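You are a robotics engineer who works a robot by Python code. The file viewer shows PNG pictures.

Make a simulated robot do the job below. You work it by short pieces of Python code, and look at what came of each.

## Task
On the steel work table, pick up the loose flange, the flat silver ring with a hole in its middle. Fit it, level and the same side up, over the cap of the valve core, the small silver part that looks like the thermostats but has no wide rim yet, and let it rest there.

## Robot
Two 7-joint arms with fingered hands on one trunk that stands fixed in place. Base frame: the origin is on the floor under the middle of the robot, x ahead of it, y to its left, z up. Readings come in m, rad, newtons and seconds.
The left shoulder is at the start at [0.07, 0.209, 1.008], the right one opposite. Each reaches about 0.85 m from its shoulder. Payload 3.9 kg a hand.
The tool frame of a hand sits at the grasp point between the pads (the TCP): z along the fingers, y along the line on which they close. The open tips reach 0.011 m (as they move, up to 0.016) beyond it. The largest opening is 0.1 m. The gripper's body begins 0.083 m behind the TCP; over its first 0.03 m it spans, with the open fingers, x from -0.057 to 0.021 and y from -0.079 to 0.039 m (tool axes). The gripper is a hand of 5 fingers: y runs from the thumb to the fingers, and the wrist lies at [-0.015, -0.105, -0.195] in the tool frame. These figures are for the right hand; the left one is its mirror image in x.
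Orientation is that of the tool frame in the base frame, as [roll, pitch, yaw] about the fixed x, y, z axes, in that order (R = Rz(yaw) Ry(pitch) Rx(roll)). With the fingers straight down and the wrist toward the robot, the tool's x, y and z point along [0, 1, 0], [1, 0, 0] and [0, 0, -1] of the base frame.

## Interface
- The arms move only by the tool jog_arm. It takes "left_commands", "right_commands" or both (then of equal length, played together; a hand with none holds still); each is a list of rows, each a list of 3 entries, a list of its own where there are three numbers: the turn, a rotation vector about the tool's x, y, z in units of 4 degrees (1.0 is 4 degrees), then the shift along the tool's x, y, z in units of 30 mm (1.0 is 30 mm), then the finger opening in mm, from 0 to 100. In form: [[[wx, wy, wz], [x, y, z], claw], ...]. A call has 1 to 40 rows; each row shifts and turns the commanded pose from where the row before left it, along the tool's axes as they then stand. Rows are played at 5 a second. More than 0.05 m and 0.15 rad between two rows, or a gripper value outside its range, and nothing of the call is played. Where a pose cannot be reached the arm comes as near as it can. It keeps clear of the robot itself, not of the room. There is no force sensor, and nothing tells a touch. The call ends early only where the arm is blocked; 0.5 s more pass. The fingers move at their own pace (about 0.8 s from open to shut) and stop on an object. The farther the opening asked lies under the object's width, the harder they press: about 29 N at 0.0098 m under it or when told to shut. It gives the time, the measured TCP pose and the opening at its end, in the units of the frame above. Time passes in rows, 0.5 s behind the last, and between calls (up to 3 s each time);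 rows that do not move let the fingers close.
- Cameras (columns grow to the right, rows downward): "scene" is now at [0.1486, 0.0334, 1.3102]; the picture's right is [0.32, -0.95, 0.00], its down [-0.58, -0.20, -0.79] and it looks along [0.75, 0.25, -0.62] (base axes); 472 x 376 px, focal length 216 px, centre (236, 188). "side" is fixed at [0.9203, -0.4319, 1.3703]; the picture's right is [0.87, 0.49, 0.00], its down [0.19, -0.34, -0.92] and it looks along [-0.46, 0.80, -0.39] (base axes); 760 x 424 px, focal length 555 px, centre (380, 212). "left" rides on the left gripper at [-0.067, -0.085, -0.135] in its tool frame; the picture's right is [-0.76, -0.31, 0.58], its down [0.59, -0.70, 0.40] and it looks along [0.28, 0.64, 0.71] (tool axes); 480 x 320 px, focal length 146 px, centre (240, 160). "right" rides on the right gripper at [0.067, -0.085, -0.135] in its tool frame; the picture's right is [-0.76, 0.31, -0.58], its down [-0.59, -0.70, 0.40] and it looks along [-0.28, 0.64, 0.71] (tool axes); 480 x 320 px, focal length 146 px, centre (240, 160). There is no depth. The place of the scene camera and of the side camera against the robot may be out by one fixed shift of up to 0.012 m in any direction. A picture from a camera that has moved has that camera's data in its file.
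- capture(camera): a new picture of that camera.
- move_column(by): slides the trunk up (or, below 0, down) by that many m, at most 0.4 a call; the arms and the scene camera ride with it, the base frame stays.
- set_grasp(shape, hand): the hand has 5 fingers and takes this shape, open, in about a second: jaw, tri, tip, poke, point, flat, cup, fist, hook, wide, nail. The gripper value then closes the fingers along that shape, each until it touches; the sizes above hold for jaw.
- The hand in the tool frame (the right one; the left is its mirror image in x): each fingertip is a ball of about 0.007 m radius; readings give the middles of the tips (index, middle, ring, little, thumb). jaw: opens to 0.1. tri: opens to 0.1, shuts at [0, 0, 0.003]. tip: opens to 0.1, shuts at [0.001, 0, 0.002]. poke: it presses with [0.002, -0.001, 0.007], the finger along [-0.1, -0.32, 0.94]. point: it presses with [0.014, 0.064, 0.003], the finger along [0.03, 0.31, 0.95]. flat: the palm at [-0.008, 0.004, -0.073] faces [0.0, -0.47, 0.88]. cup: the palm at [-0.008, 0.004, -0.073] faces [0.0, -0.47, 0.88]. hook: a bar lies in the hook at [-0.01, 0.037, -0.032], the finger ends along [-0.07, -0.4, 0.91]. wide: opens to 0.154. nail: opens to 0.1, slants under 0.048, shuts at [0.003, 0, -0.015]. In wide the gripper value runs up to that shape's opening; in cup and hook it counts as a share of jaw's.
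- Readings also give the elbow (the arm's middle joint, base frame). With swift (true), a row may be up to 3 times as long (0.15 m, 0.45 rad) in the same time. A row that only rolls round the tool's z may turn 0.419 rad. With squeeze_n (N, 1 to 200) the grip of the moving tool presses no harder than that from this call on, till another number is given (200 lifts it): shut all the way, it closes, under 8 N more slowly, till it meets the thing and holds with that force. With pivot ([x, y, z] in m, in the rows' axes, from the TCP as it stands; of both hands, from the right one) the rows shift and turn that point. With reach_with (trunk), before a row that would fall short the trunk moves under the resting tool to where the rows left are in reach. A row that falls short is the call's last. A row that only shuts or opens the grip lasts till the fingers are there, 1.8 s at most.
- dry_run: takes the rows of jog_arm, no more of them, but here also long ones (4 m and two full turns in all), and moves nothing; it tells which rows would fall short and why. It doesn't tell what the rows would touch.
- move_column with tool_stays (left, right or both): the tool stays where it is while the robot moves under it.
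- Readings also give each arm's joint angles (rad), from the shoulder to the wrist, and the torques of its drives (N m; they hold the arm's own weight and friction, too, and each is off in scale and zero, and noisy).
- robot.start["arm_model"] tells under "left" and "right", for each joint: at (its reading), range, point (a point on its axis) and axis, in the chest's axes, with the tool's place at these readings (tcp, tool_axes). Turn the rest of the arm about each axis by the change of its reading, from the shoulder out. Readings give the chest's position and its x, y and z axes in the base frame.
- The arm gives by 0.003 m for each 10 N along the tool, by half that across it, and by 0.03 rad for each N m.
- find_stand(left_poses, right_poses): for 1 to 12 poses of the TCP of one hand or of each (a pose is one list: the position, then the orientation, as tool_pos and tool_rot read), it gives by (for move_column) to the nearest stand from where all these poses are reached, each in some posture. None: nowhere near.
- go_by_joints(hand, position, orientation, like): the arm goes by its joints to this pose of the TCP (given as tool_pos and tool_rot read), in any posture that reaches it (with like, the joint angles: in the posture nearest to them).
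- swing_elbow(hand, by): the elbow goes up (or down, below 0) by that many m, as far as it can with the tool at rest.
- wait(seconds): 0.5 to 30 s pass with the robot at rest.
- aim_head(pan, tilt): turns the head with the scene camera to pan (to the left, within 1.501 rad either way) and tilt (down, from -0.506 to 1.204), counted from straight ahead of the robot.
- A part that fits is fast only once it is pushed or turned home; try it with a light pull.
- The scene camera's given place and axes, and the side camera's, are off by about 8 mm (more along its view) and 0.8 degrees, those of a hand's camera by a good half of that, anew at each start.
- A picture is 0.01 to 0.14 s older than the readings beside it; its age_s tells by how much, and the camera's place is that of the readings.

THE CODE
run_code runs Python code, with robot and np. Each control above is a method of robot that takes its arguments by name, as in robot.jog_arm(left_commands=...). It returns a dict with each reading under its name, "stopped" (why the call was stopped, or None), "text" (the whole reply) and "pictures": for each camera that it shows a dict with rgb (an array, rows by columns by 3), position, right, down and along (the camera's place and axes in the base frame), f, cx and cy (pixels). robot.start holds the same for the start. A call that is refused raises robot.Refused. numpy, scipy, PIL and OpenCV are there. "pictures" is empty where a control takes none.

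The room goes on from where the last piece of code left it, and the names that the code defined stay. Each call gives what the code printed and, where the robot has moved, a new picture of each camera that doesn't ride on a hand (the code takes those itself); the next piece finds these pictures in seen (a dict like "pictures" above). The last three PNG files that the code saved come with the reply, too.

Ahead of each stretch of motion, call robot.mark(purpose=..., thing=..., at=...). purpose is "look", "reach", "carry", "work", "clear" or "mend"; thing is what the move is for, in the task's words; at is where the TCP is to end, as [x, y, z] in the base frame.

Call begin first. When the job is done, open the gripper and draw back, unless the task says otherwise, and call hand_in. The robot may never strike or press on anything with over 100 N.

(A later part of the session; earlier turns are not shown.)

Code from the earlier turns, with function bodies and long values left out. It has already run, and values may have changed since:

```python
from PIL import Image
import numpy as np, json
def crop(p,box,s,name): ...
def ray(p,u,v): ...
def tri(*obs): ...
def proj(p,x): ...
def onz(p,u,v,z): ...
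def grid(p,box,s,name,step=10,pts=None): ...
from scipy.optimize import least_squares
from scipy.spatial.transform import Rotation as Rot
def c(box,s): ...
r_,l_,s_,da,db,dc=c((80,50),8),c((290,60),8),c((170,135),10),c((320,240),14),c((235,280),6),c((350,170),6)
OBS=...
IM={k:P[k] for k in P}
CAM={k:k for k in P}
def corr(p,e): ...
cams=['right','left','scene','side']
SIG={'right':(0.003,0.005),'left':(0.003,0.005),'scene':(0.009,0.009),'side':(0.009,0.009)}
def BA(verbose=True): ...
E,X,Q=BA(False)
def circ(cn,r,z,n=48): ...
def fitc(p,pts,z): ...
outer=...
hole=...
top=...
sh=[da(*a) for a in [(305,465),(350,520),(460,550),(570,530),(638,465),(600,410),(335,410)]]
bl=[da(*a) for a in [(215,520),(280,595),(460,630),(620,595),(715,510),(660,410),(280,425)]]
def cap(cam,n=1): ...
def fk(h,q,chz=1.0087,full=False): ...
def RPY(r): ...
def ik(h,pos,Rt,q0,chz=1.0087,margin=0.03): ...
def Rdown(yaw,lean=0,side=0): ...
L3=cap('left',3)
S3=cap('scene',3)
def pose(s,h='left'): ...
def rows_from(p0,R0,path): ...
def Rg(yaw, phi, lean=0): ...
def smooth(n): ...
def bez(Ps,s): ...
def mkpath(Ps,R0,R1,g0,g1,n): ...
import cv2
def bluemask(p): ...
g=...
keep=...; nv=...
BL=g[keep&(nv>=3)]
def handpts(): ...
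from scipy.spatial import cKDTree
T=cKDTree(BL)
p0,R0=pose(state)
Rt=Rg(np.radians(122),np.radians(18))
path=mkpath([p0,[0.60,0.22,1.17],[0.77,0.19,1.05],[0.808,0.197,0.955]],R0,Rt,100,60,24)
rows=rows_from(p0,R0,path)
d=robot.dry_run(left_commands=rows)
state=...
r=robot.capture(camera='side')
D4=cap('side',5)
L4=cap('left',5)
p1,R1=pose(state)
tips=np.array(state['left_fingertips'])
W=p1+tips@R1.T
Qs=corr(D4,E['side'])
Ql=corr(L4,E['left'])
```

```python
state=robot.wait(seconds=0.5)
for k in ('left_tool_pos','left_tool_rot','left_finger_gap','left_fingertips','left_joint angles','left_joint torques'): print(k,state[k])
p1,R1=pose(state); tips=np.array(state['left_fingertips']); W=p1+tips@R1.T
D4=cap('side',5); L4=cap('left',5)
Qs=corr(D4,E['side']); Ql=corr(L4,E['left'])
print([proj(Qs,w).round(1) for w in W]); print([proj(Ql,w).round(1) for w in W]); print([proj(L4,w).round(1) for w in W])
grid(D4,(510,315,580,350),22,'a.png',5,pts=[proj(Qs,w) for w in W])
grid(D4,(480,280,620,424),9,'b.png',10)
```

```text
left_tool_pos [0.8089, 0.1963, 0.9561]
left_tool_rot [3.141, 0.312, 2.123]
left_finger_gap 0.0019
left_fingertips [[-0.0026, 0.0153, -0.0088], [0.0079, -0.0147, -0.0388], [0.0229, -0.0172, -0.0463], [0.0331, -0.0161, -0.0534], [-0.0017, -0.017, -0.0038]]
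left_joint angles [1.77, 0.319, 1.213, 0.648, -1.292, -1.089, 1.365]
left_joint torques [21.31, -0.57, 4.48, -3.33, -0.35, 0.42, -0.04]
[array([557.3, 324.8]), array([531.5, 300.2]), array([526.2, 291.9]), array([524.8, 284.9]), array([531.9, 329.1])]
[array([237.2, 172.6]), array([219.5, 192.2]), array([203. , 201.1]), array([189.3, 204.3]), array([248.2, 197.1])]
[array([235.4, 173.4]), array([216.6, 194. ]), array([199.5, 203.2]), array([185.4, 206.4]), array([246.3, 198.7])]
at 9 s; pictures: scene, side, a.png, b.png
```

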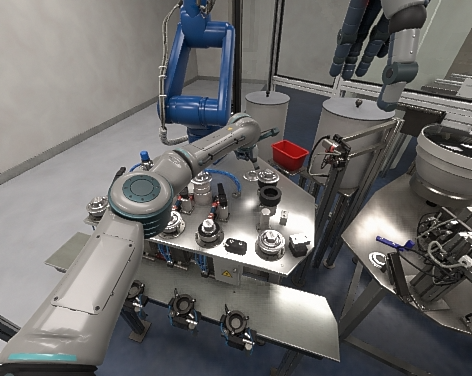

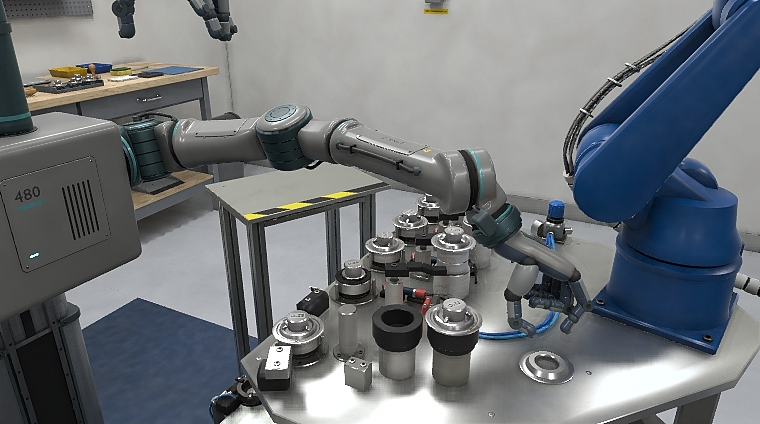

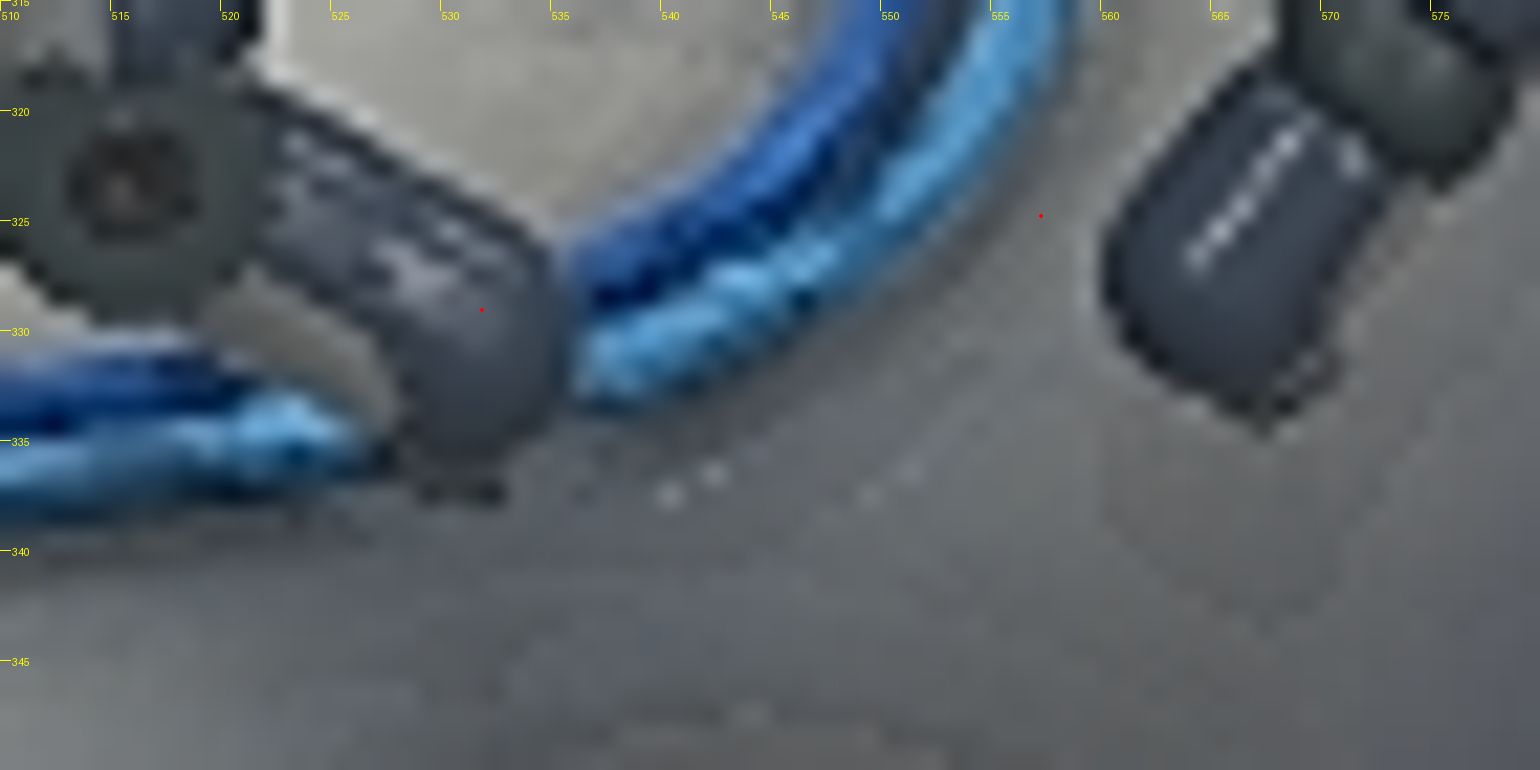

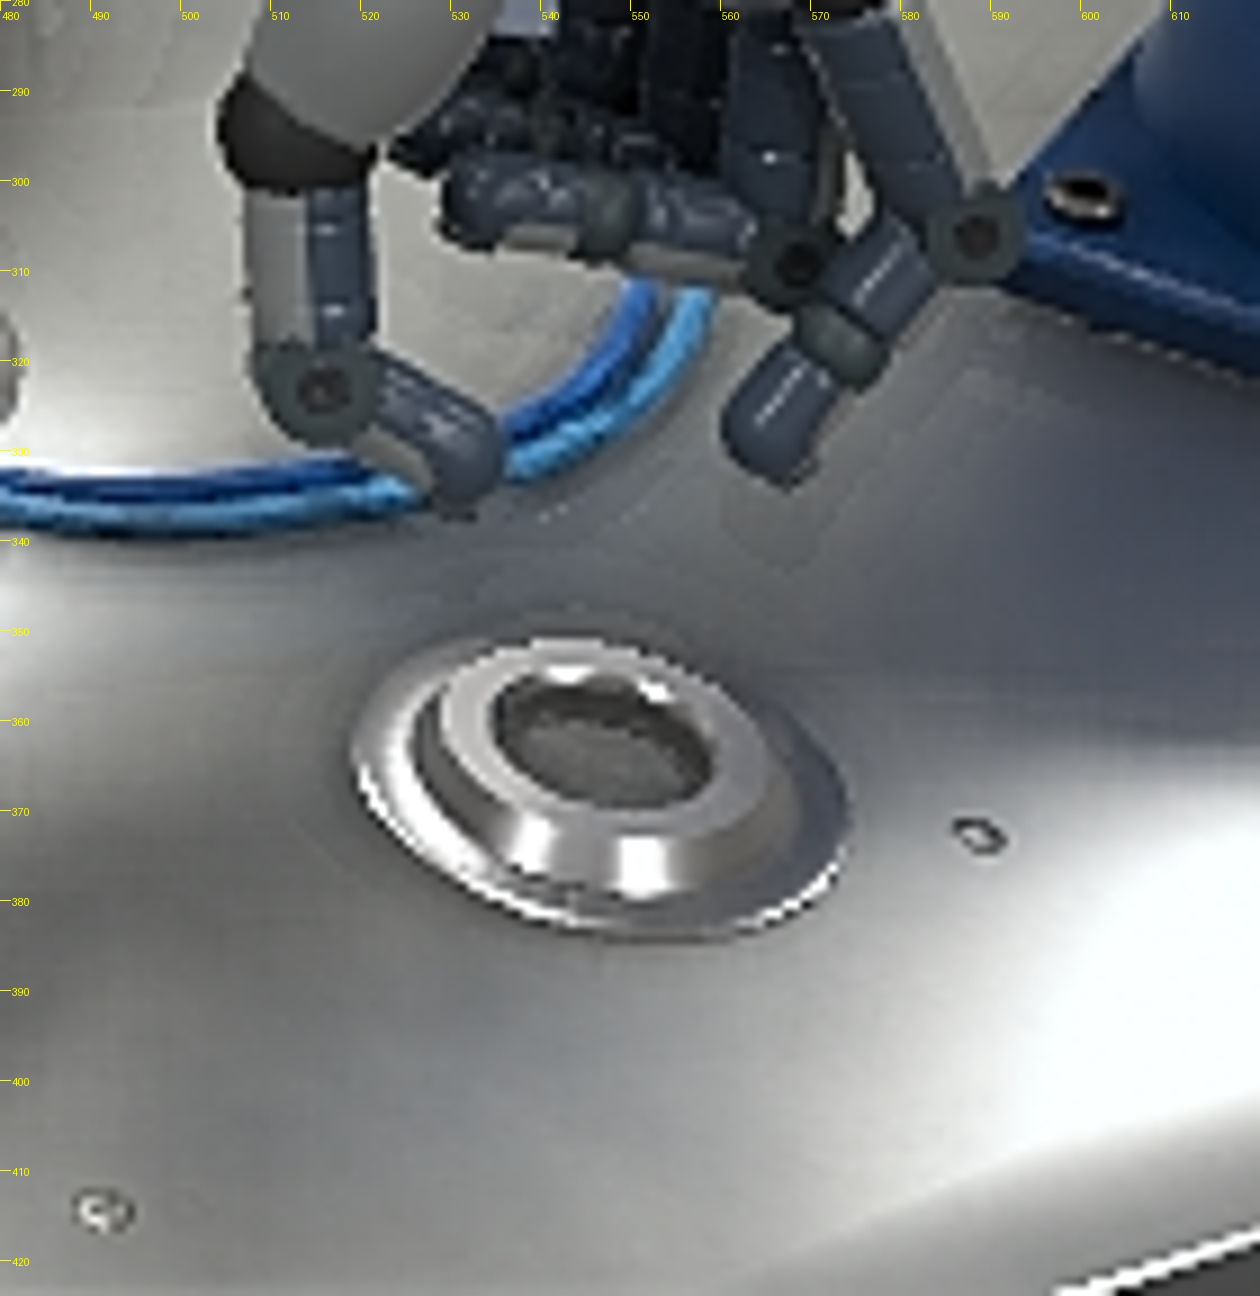

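```python
ims=[]
for i in range(4):
    state=robot.wait(seconds=0.5)
    t=np.array(state['left_fingertips']); print(state['time'],state['left_finger_gap'],t[0],t[4],t[1],round(np.linalg.norm(t[0]-t[4]),4))
    p=robot.capture(camera='side')['pictures']['side']; ims.append(p['rgb'][280:350,495:600])
Image.fromarray(np.vstack([np.hstack(ims[:2]),np.hstack(ims[2:])])).resize((210*7,140*7),Image.BICUBIC).save('a.png')
```

```text
9.1 0.0606 [-0.0003  0.037  -0.0047] [-0.0005 -0.0373 -0.0051] [ 0.0087 -0.0123 -0.0313] 0.0743
9.6 0.0607 [-0.0003  0.037  -0.0047] [-0.0005 -0.0373 -0.0051] [ 0.0087 -0.0123 -0.0313] 0.0743
10.1 0.0607 [-0.0003  0.037  -0.0047] [-0.0005 -0.0373 -0.0051] [ 0.0087 -0.0123 -0.0313] 0.0743
10.6 0.0607 [-0.0003  0.037  -0.0047] [-0.0005 -0.0373 -0.0051] [ 0.0087 -0.0123 -0.0313] 0.0743
at 11 s; pictures: scene, side, a.png
```

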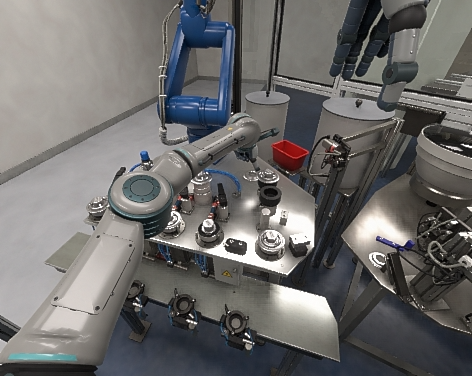

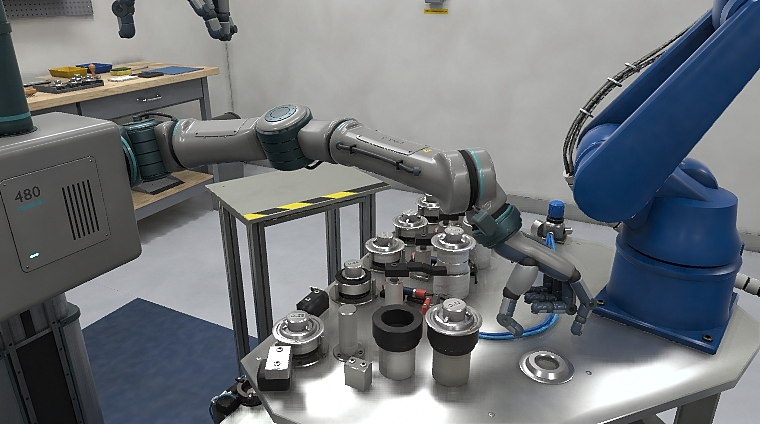

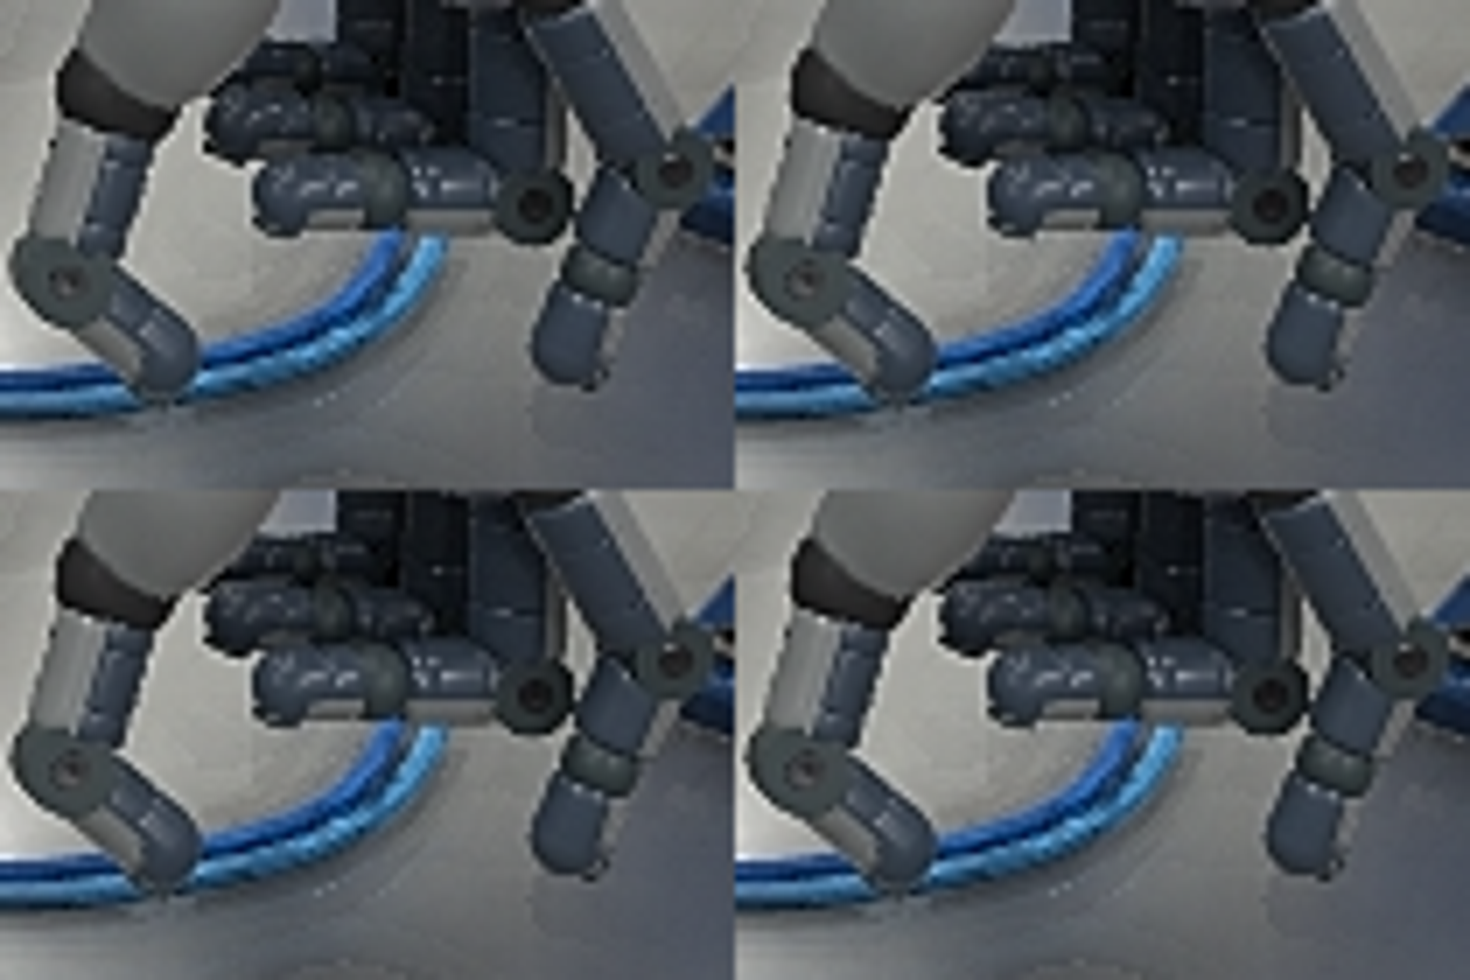

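```python
p1,R1=pose(state); tips=np.array(state['left_fingertips']); W=p1+tips@R1.T
print(p1,state['left_tool_rot'])
D4=cap('side',5); L4=cap('left',5); S4=cap('scene',4); R4=cap('right',4); st4=state
Qs=corr(D4,E['side']); Ql=corr(L4,E['left'])
print([proj(Qs,w).round(1) for w in W]); print([proj(Ql,w).round(1) for w in W])
grid(D4,(505,315,590,350),18,'a.png',5,pts=[proj(Qs,w) for w in W])
grid(L4,(220,150,280,235),15,'b.png',5,pts=[proj(Ql,w) for w in W])
grid(R4,(60,40,260,220),7,'c.png',10)
```

```text
[0.8089 0.1962 0.9561] [3.141, 0.312, 2.123]
[array([573.4, 327.1]), array([533.1, 305.8]), array([525.8, 296. ]), array([524.7, 288.5]), array([515.8, 328.3])]
[array([232.9, 162.3]), array([223.5, 192.4]), array([207. , 202.9]), array([193.7, 205.2]), array([253.6, 215.1])]
at 11 s; pictures: a.png, b.png, c.png
```

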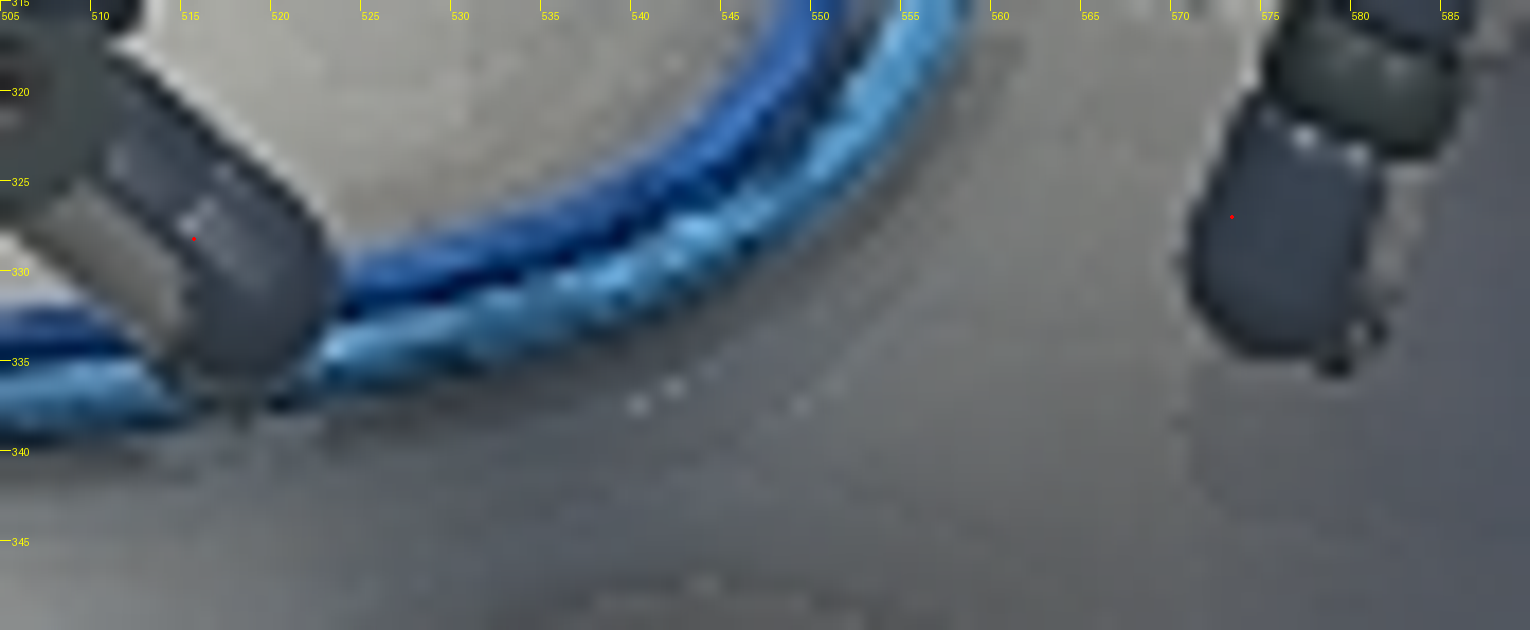

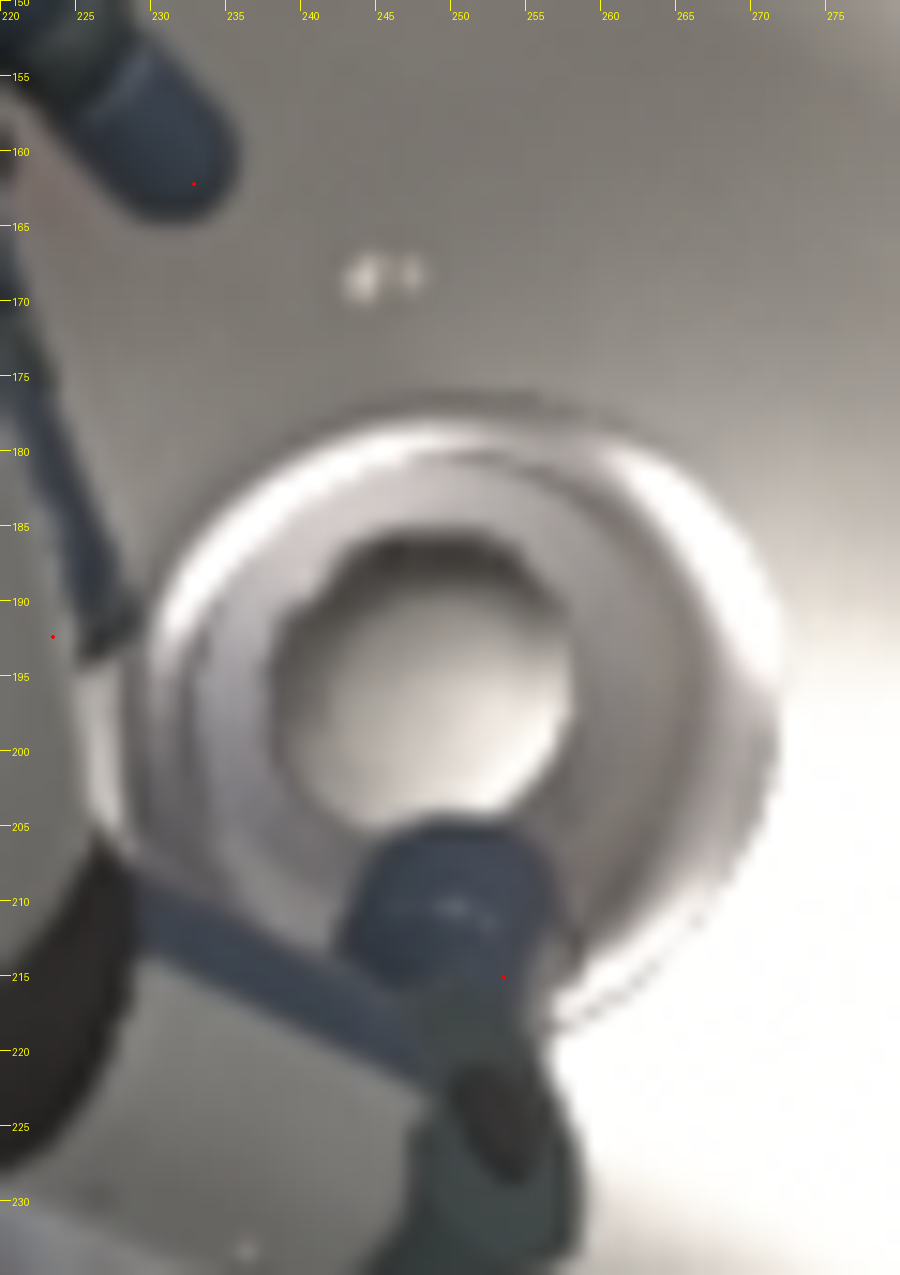

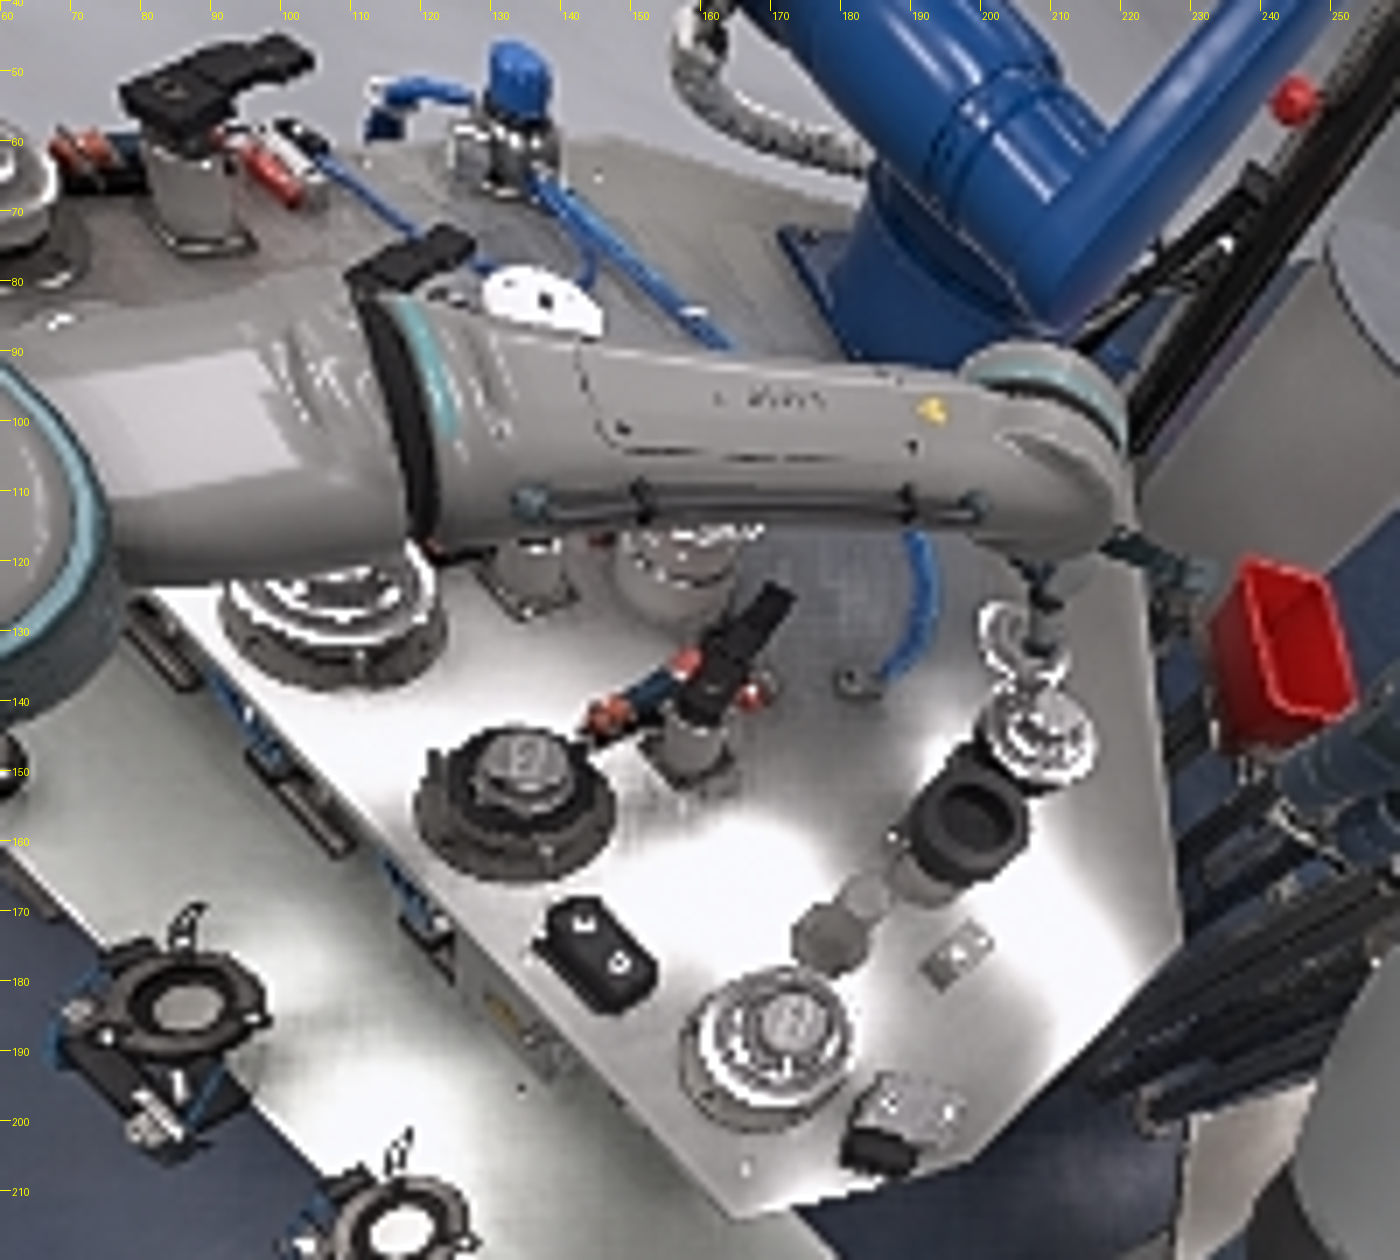

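```python
IM.update(L4=L4,R4=R4,L3=L3,S3=S3); CAM.update(L4='left',R4='right',L3='left',S3='scene')
r4=c((60,40),7)
OBS['ts3']['L4']=(245.5,168.4); OBS['ts2']['L4']=(344.9,235.8)
OBS['ts4']=dict(L4=(176.0,244.7),side=(508.3,313.5))
OBS['ydot']=dict(L4=(333.3,282.3),side=db(1415,293))
OBS['fl']['L4']=(248.0,195.6)
for n,uv in dict(core=(523,759),near=(795,1020),bring=(973,819),s1=(583,921),s2=(619,961),ts1=(745,1168),c3=(1182,940),cl4=(712,688),h2=(692,312)).items(): OBS[n]['R4']=r4(*uv)
pL3=np.array([0.4094,0.4094,1.2567]); RL3=RPY([-3.141,0,1.899])
pR=np.array([0.4309,0.0003,1.2444]); RR=RPY([3.141,0,1.897])
KN=[('L4',W[0],(231.0,160.3),.5),('L4',W[4],(250.0,211.5),.5),('side',W[4],(518.4,331.1),.5),('side',W[0],(576.0,329.7),.5),
    ('L3',pL3+RL3@[-0.0009,0.055,-0.0001],(230.5,152.3),.7),('side',pL3+RL3@[0,-0.0586,0.0026],(331.8,54.2),.7),('side',pL3+RL3@[-0.0009,0.055,-0.0001],(396.3,53.2),.7),
    ('side',pR+RR@[0,-0.0581,0.0035],(140.3,106.3),1.0),('S3',pL3+RL3@[-0.0009,0.055,-0.0001],(77.3,47.7),1.0)]
def BA(verbose=True):
    names=list(OBS); imn=[k for k in IM if CAM[k] in('left','right')]
    X0=np.array([tri(*[(IM[k],*uv) for k,uv in OBS[n].items()])[0] for n in names])
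    def getQ(x):
        E={k:x[6*i:6*i+6] for i,k in enumerate(cams)}
        return E,{k:corr(IM[k],E[CAM[k]]) for k in IM}
    def f(x):
        E,Q=getQ(x); X=x[24:].reshape(-1,3); r=[]
        for n,xx in zip(names,X):
            for k,uv in OBS[n].items(): r+=list((proj(Q[k],xx)-uv)/0.4)
        for k,w,uv,sg in KN: r+=list((proj(Q[k],w)-uv)/sg)
        zs=np.array([X[names.index(n)][2] for n in ('ts1','ts2','ts3','ts4')]); r+=list((zs-zs.mean())/0.0005)
        for k in cams: r+=list(E[k][:3]/SIG[k][0])+list(E[k][3:]/SIG[k][1])
        return np.array(r)
    s=least_squares(f,np.r_[np.zeros(24),X0.ravel()],loss='soft_l1',f_scale=2.0,x_scale=0.01)
    E,Q=getQ(s.x); X=dict(zip(names,s.x[24:].reshape(-1,3)))
    cov=np.linalg.inv(s.jac.T@s.jac); sd=np.sqrt(np.diag(cov))[24:].reshape(-1,3)
    if verbose:
        for k in cams: print(k,np.round(E[k],4))
        for n,d in zip(names,sd): print(n,np.round(X[n],4),np.round(d*1000,1),{k:np.round(proj(Q[k],X[n])-uv,1).tolist() for k,uv in OBS[n].items()})
        for k,w,uv,sg in KN: print(k,np.round(proj(Q[k],w)-uv,1))
    return E,X,Q
E,X,Q=BA()
```

```text
right [ 0.0035  0.0038  0.003   0.0039 -0.005  -0.0106]
left [ 0.0015  0.0034 -0.0084  0.0006 -0.0051 -0.0026]
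scene [-0.0064  0.0076  0.011  -0.0046 -0.0032 -0.0081]
side [ 0.0077 -0.0035  0.0067  0.0039 -0.0097 -0.0007]
core [0.4919 0.2346 0.9556] [0.7 1.  0.9] {'right': [0.2, 0.4], 'left': [0.3, 0.3], 'scene': [-0.2, 0.0], 'side': [0.3, -0.1], 'R4': [0.1, -0.3]}
near [0.5088 0.0694 0.9575] [0.9 1.  1. ] {'right': [0.4, -0.2], 'scene': [-0.1, -0.1], 'side': [-0.1, 0.1], 'R4': [-0.3, 0.2]}
bring [0.6425 0.103  0.9784] [0.8 0.9 0.9] {'right': [0.1, -0.0], 'left': [-0.2, -0.1], 'scene': [-0.2, 0.2], 'side': [-0.3, 0.1], 'R4': [0.3, -0.4]}
post [0.5689 0.1001 0.9694] [0.8 0.9 0.9] {'right': [0.5, -0.2], 'left': [-0.1, 0.1], 'scene': [-0.2, -0.1], 'side': [-0.3, 0.1]}
s1 [0.4721 0.1621 0.9358] [0.7 1.  0.9] {'right': [0.3, -0.3], 'left': [0.1, 0.1], 'scene': [-0.0, -0.2], 'side': [0.0, 0.1], 'R4': [-0.5, 0.1]}
s2 [0.4733 0.1382 0.9358] [0.7 1.  0.9] {'right': [0.4, 0.3], 'left': [-0.0, 0.1], 'scene': [-0.0, -0.1], 'side': [0.1, -0.1], 'R4': [-0.3, 0.1]}
cl4 [0.5712 0.2249 0.9789] [0.7 0.9 0.8] {'right': [0.2, 0.5], 'left': [0.1, 0.2], 'scene': [0.1, -0.2], 'side': [0.1, 0.0], 'R4': [-0.3, -0.7]}
cl3 [0.5621 0.3425 0.9791] [0.8 1.1 0.9] {'right': [-0.4, 0.1], 'left': [-0.2, -0.6], 'scene': [0.1, 0.0], 'side': [-0.1, 0.1]}
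th3 [0.4837 0.3512 0.9574] [0.8 1.2 1.1] {'right': [-0.4, 0.7], 'left': [0.1, -0.2], 'side': [0.3, -0.2]}
tall [0.6259 0.3189 1.0111] [0.7 1.  0.9] {'right': [0.4, 0.0], 'left': [-0.2, 0.2], 'side': [-0.1, -0.0]}
bA [0.6073 0.0516 0.9343] [0.9 1.  1. ] {'left': [0.1, 0.3], 'scene': [0.5, 0.2], 'side': [0.2, -0.2]}
bB [0.6228 0.0521 0.9342] [0.8 0.9 1. ] {'right': [-0.1, -0.0], 'left': [0.1, 0.2], 'scene': [0.2, -0.1], 'side': [0.1, -0.0]}
k1 [0.5242 0.0124 0.9459] [1. 1. 1.] {'right': [-0.2, -0.0], 'scene': [0.1, -0.0], 'side': [0.0, 0.0]}
k2 [ 0.5403 -0.0111  0.9459] [1.  1.  1.1] {'right': [-0.2, -0.1], 'scene': [0.5, 0.3], 'side': [0.2, -0.1]}
ts1 [0.4694 0.0299 0.8997] [1.  1.  0.9] {'right': [0.4, -0.1], 'scene': [0.5, 0.4], 'side': [0.1, -0.5], 'R4': [-0.1, -0.3]}
ts2 [0.7789 0.0849 0.9002] [0.5 0.6 0.8] {'right': [-0.6, -0.4], 'side': [0.3, 0.2], 'L4': [0.1, 0.2]}
ts3 [0.8626 0.2194 0.9002] [0.6 0.9 0.9] {'left': [-0.8, -0.2], 'side': [-0.1, 0.2], 'L4': [0.1, 0.2]}
c1 [0.4518 0.0139 0.8993] [1.  1.1 1.1] {'right': [0.1, 0.4], 'scene': [-0.7, -0.6], 'side': [-0.2, 0.2]}
c2 [ 0.5557 -0.0422  0.9014] [1.  1.  1.2] {'right': [0.0, 0.2], 'scene': [-0.2, -0.2], 'side': [-0.0, 0.0]}
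c3 [ 0.7581 -0.0307  0.9006] [2.3 1.5 2.4] {'right': [0.1, 0.2], 'left': [-0.1, -0.7], 'scene': [-0.4, 0.3], 'R4': [-0.3, 0.2]}
h1 [0.7771 0.3951 0.9113] [0.9 2.1 1.5] {'right': [0.1, -0.1], 'side': [-0.0, 0.0]}
h2 [0.7535 0.4845 0.9115] [1.  1.9 1.4] {'right': [0.5, 0.5], 'side': [0.0, -0.2], 'scene': [-0.2, 0.3], 'R4': [-0.2, -0.3]}
bolt [0.8465 0.3762 0.9183] [0.8 1.9 1.4] {'right': [-0.3, -0.5], 'scene': [0.2, -0.3], 'side': [-0.1, 0.2]}
fl [0.8116 0.2026 0.9093] [0.6 0.8 1. ] {'right': [-0.1, 0.1], 'left': [0.1, -0.1], 'side': [-0.4, 0.2], 'L4': [-0.2, -0.4]}
ts4 [0.7279 0.303  0.9   ] [0.6 1.4 1. ] {'L4': [0.0, -0.0], 'side': [-0.0, -0.0]}
ydot [0.7369 0.1126 0.9887] [0.4 0.6 0.8] {'L4': [0.0, 0.1], 'side': [0.2, 0.0]}
L4 [ 0.2 -0.2]
L4 [ 0.2 -0.5]
side [-0.1 -0.6]
side [ 0.3 -0. ]
L3 [0.1 1.4]
side [-0.7 -0.1]
side [-0.3  0.8]
side [-0.4  0. ]
S3 [-0.8  0.8]
at 11 s; pictures: none, as the robot has not moved
```

```python
lb=c((220,150),15)
outerL=[lb(*a) for a in [(781,680),(775,770),(748,860),(700,935),(640,990),(570,1030),(770,600),(720,510),(640,440),(540,400),(450,392),(350,410),(250,465),(175,550),(130,660),(122,760),(140,850)]]
holeL=[lb(*a) for a in [(430,525),(350,545),(295,605),(270,690),(285,770),(340,820),(520,790),(560,740),(575,680),(560,600),(510,545)]]
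cbaseL=[lb(*a) for a in [(712,680),(700,780),(660,870),(600,940),(690,580),(630,510)]]
print('outer L',fitc(Q['L4'],outerL,0.9013),'side',fitc(Q['side'],outer,0.9013))
for z in (0.908,0.909,0.910): print(z,'hole L',fitc(Q['L4'],holeL,z),'side',fitc(Q['side'],hole,z),'top',fitc(Q['side'],top,z))
cb=[(512+x/20,344+y/20) for x,y in [(282,370),(300,470),(400,570),(500,635),(650,695),(800,712),(950,680),(1090,610),(1135,510),(1110,420),(300,290)]]
for z in (0.902,0.903,0.904): print(z,'cone base',fitc(Q['side'],cb,z),fitc(Q['L4'],cbaseL,z))
# nails in the tool frame (assume tool x = 0)
def on_toolx(p,uv,pt,Rt_,x=0):
    o,d=ray(p,*uv); o=Rt_.T@(o-pt); d=Rt_.T@d; return o+d*(x-o[0])/d[0]
for nme,uv in dict(thumbnail=(518.4,338.6),indexnail=(579.2,335.8),thumbball=(518.4,331.1),indexball=(576,329.7)).items(): print(nme,on_toolx(Q['side'],uv,p1,R1).round(4))
cap_=[da(*a) for a in [(342,345),(380,385),(460,395),(540,380),(585,335),(545,285),(465,272),(385,292)]]
print('cap',fitc(Q['side'],cap_,X['core'][2]-0.001))
for z in (0.937,0.939): print('shoulder',z,fitc(Q['side'],sh,z))
for z in (0.932,0.934): print('black',z,fitc(Q['side'],bl,z))
```

```text
outer L (array([0.81273863, 0.2031311 , 0.03523318]), np.float64(0.0010846123541183653)) side (array([0.81257827, 0.20360069, 0.03533964]), np.float64(0.0013820350949039842))
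0.908 hole L (array([0.8125402 , 0.2029268 , 0.01609552]), np.float64(0.000518762287262043)) side (array([0.81161402, 0.20472092, 0.01647628]), np.float64(0.0009598360458034812)) top (array([0.81180053, 0.20455146, 0.0229205 ]), np.float64(0.0008915298353998138))
0.909 hole L (array([0.81217833, 0.20255789, 0.01601505]), np.float64(0.0005161687722971819)) side (array([0.8118552 , 0.2033681 , 0.01644069]), np.float64(0.0009577625703330039)) top (array([0.8120413 , 0.20319901, 0.02287099]), np.float64(0.0008896039181684884))
0.91 hole L (array([0.81181647, 0.20218897, 0.01593458]), np.float64(0.000513575257394757)) side (array([0.81209637, 0.20201528, 0.0164051 ]), np.float64(0.0009556890949333208)) top (array([0.81228207, 0.20184655, 0.02282147]), np.float64(0.0008876780009927365))
0.902 cone base (array([0.81235716, 0.20473606, 0.02716173]), np.float64(0.0009844462394936679)) (array([0.81132512, 0.20446643, 0.02992225]), np.float64(0.0004214164164360358))
0.903 cone base (array([0.81259367, 0.20340051, 0.0271038 ]), np.float64(0.0009823468119399478)) (array([0.8109797 , 0.20410078, 0.02977701]), np.float64(0.00041937093276630047))
0.904 cone base (array([0.81283017, 0.20206497, 0.02704588]), np.float64(0.0009802473844596586)) (array([0.81063427, 0.20373514, 0.02963177]), np.float64(0.00041732544904244523))
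thumbnail [ 0.     -0.0369  0.0055]
indexnail [0.     0.041  0.0034]
thumbball [ 0.     -0.037  -0.0042]
indexball [ 0.      0.0367 -0.0046]
cap (array([0.49114362, 0.23504562, 0.01446045]), np.float64(0.0006510499986389778))
shoulder 0.937 (array([0.49054992, 0.23667   , 0.01953985]), np.float64(0.0010341153127069042))
shoulder 0.939 (array([0.49254437, 0.23363626, 0.01944979]), np.float64(0.0010293488360496664))
black 0.932 (array([0.48991981, 0.23683763, 0.02934068]), np.float64(0.0009642749293215513))
black 0.934 (array([0.49189441, 0.23383769, 0.02920698]), np.float64(0.0009598809936336439))
at 11 s; pictures: none, as the robot has not moved
```

```python
FC=np.array([0.8125,0.2031,0.900])
NM=np.array([0.001,0.002,0.0045])   # middle between the nails, tool frame
Rgr=Rg(np.radians(120),np.radians(15),np.radians(-0.8))
pg=FC-Rgr@NM
print(pg,[(pg+Rgr@np.array(v)).round(4) for v in ([0.001,-0.037,0.0052],[0.001,0.041,0.0036])])
p0,R0=pose(state)
tgt=pg+[0,0,0.004]
path=mkpath([p0,tgt+[0,0,0.025],tgt],R0,Rgr,60,60,9)
rows=rows_from(p0,R0,path)
test=rows_from(p0,R0,path+[(pg-[0,0,0.004],Rgr,60),(pg+[0.003,0,-0.004],Rgr,60)])
d=robot.dry_run(left_commands=test); print(d['text'])
if 'every row is in reach' in d['text']:
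    robot.mark(purpose="reach",thing="loose flange",at=pg.round(4).tolist())
    state=robot.jog_arm(left_commands=rows)
    def show(s):
        for k in ('stopped','time','left_tool_pos','left_tool_rot','left_finger_gap','left_fingertips','left_joint angles','left_joint torques','left_elbow','chest position'): print(k,s[k])
    show(state); print(tgt,Rot.from_matrix(Rgr).as_euler('xyz'))
    D5=cap('side',4); L5=cap('left',4)
    p1,R1=pose(state); W=p1+np.array(state['left_fingertips'])@R1.T
    grid(D5,(500,330,600,400),15,'a.png',5,pts=[proj(Q['side'],w) for w in W]); 
    Ql=corr(L5,E['left']); grid(L5,(200,140,290,240),12,'b.png',5,pts=[proj(Ql,w) for w in W]+[proj(Ql,w) for w in circ(FC,0.0352,0.9013)]+[proj(Ql,w) for w in circ(FC,0.016,0.909)])
```

```text
[0.81072443 0.20230438 0.90463296] [array([0.7788, 0.1834, 0.8999]), array([0.8462, 0.2228, 0.9003])]
every row is in reach
left fingertips at the last pose, as now bent (base frame): [[0.844, 0.221, 0.904], [0.795, 0.21, 0.929], [0.782, 0.222, 0.934], [0.777, 0.232, 0.939], [0.779, 0.184, 0.905]]
stopped None
time 12.8
left_tool_pos [0.8102, 0.2013, 0.9088]
left_tool_rot [-3.13, 0.263, 2.101]
left_finger_gap 0.0607
left_fingertips [[-0.0003, 0.037, -0.0047], [0.0087, -0.0123, -0.0313], [0.0236, -0.0174, -0.0407], [0.0329, -0.0162, -0.0486], [-0.0005, -0.0373, -0.0051]]
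left_joint angles [1.689, 0.276, 1.185, 0.557, -1.279, -1.033, 1.274]
left_joint torques [22.38, 0.06, 4.4, -2.95, -0.29, 0.52, 0.04]
left_elbow [0.3566, 0.2609, 1.1108]
chest position [0.0, 0.0001, 1.088]
[0.81072443 0.20230438 0.90863296] [-3.12713754  0.26177327  2.09813624]
at 13 s; pictures: scene, side, a.png, b.png
```

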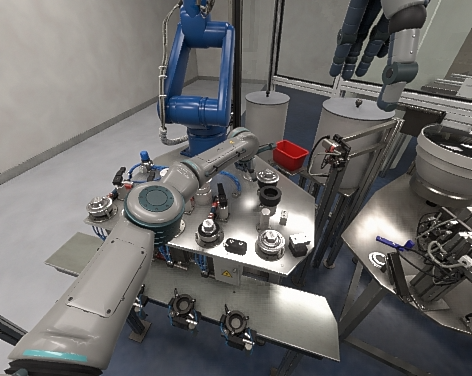

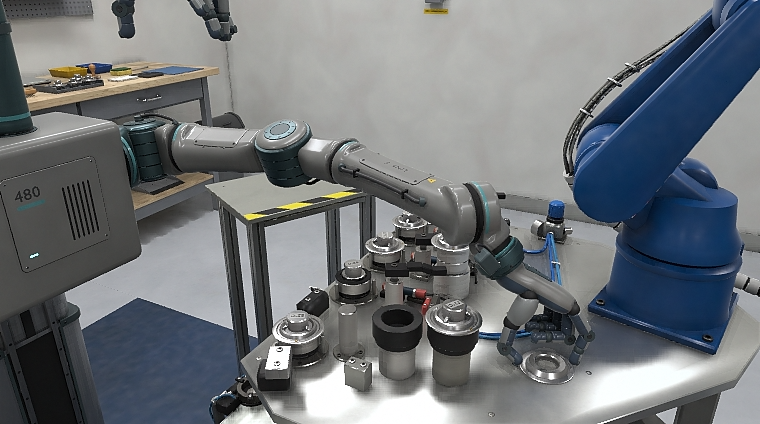

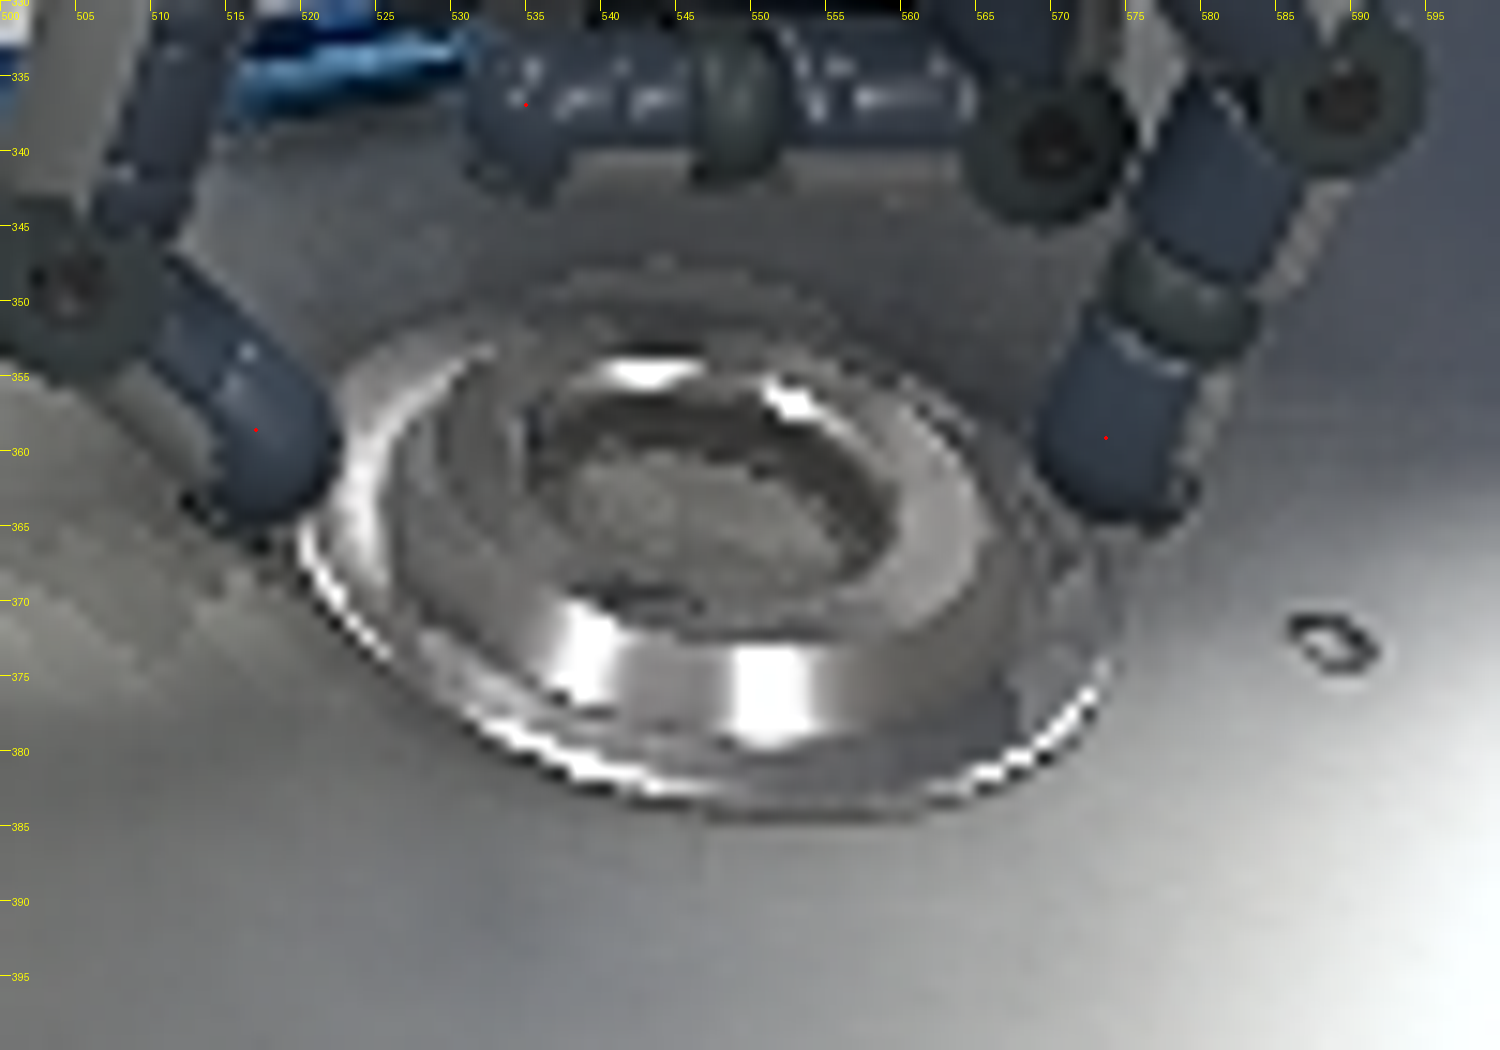

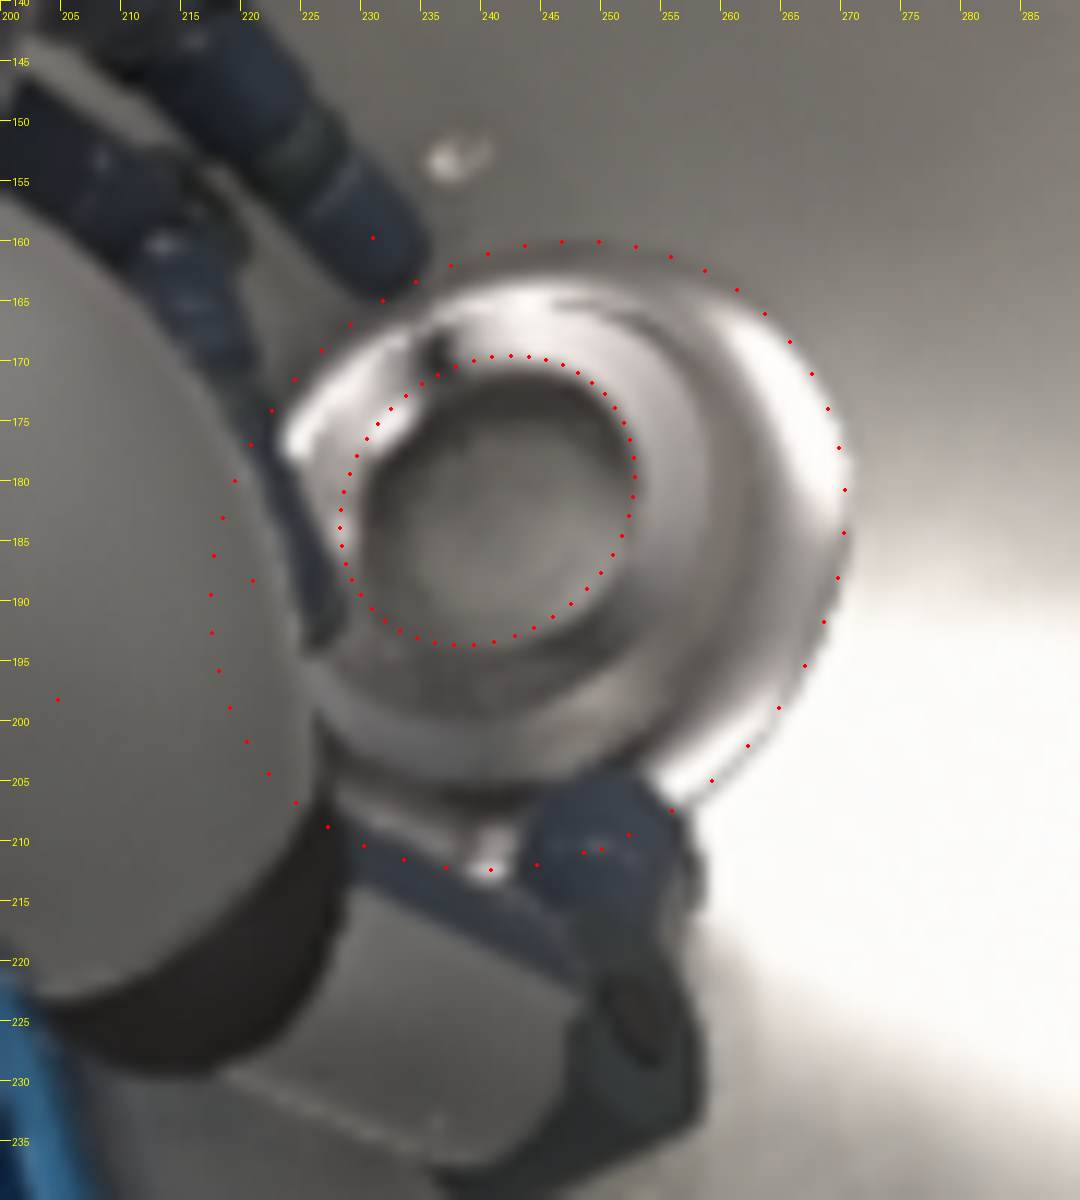

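```python
def shift(dv,g,n=1,R=None):
    R=pose(state)[1] if R is None else R
    return [[[0,0,0],(R.T@np.array(dv)/n/0.03).tolist(),g] for _ in range(n)]
state=robot.jog_arm(left_commands=shift([0.0005,0.0003,-0.004],60)+shift([0,0,-0.0028],60)); show(state)
D5=cap('side',4)
p1,R1=pose(state); W=p1+np.array(state['left_fingertips'])@R1.T; print(W[[0,4]])
grid(D5,(500,330,600,400),15,'a.png',5,pts=[proj(Q['side'],w) for w in W])
```

```text
stopped None
time 13.7
left_tool_pos [0.81, 0.2037, 0.9046]
left_tool_rot [-3.131, 0.268, 2.101]
left_finger_gap 0.0607
left_fingertips [[-0.0003, 0.037, -0.0047], [0.0087, -0.0123, -0.0313], [0.0236, -0.0174, -0.0407], [0.0329, -0.0162, -0.0486], [0.0002, -0.0384, -0.0061]]
left_joint angles [1.681, 0.267, 1.183, 0.539, -1.278, -1.021, 1.265]
left_joint torques [18.53, -0.74, 3.31, -2.41, -0.08, 0.1, -0.18]
left_elbow [0.3546, 0.2582, 1.1094]
chest position [-0.0014, -0.0009, 1.0892]
[[0.84153063 0.2231699  0.90883348]
 [0.77596094 0.18596729 0.91082118]]
at 14 s; pictures: scene, side, a.png
```

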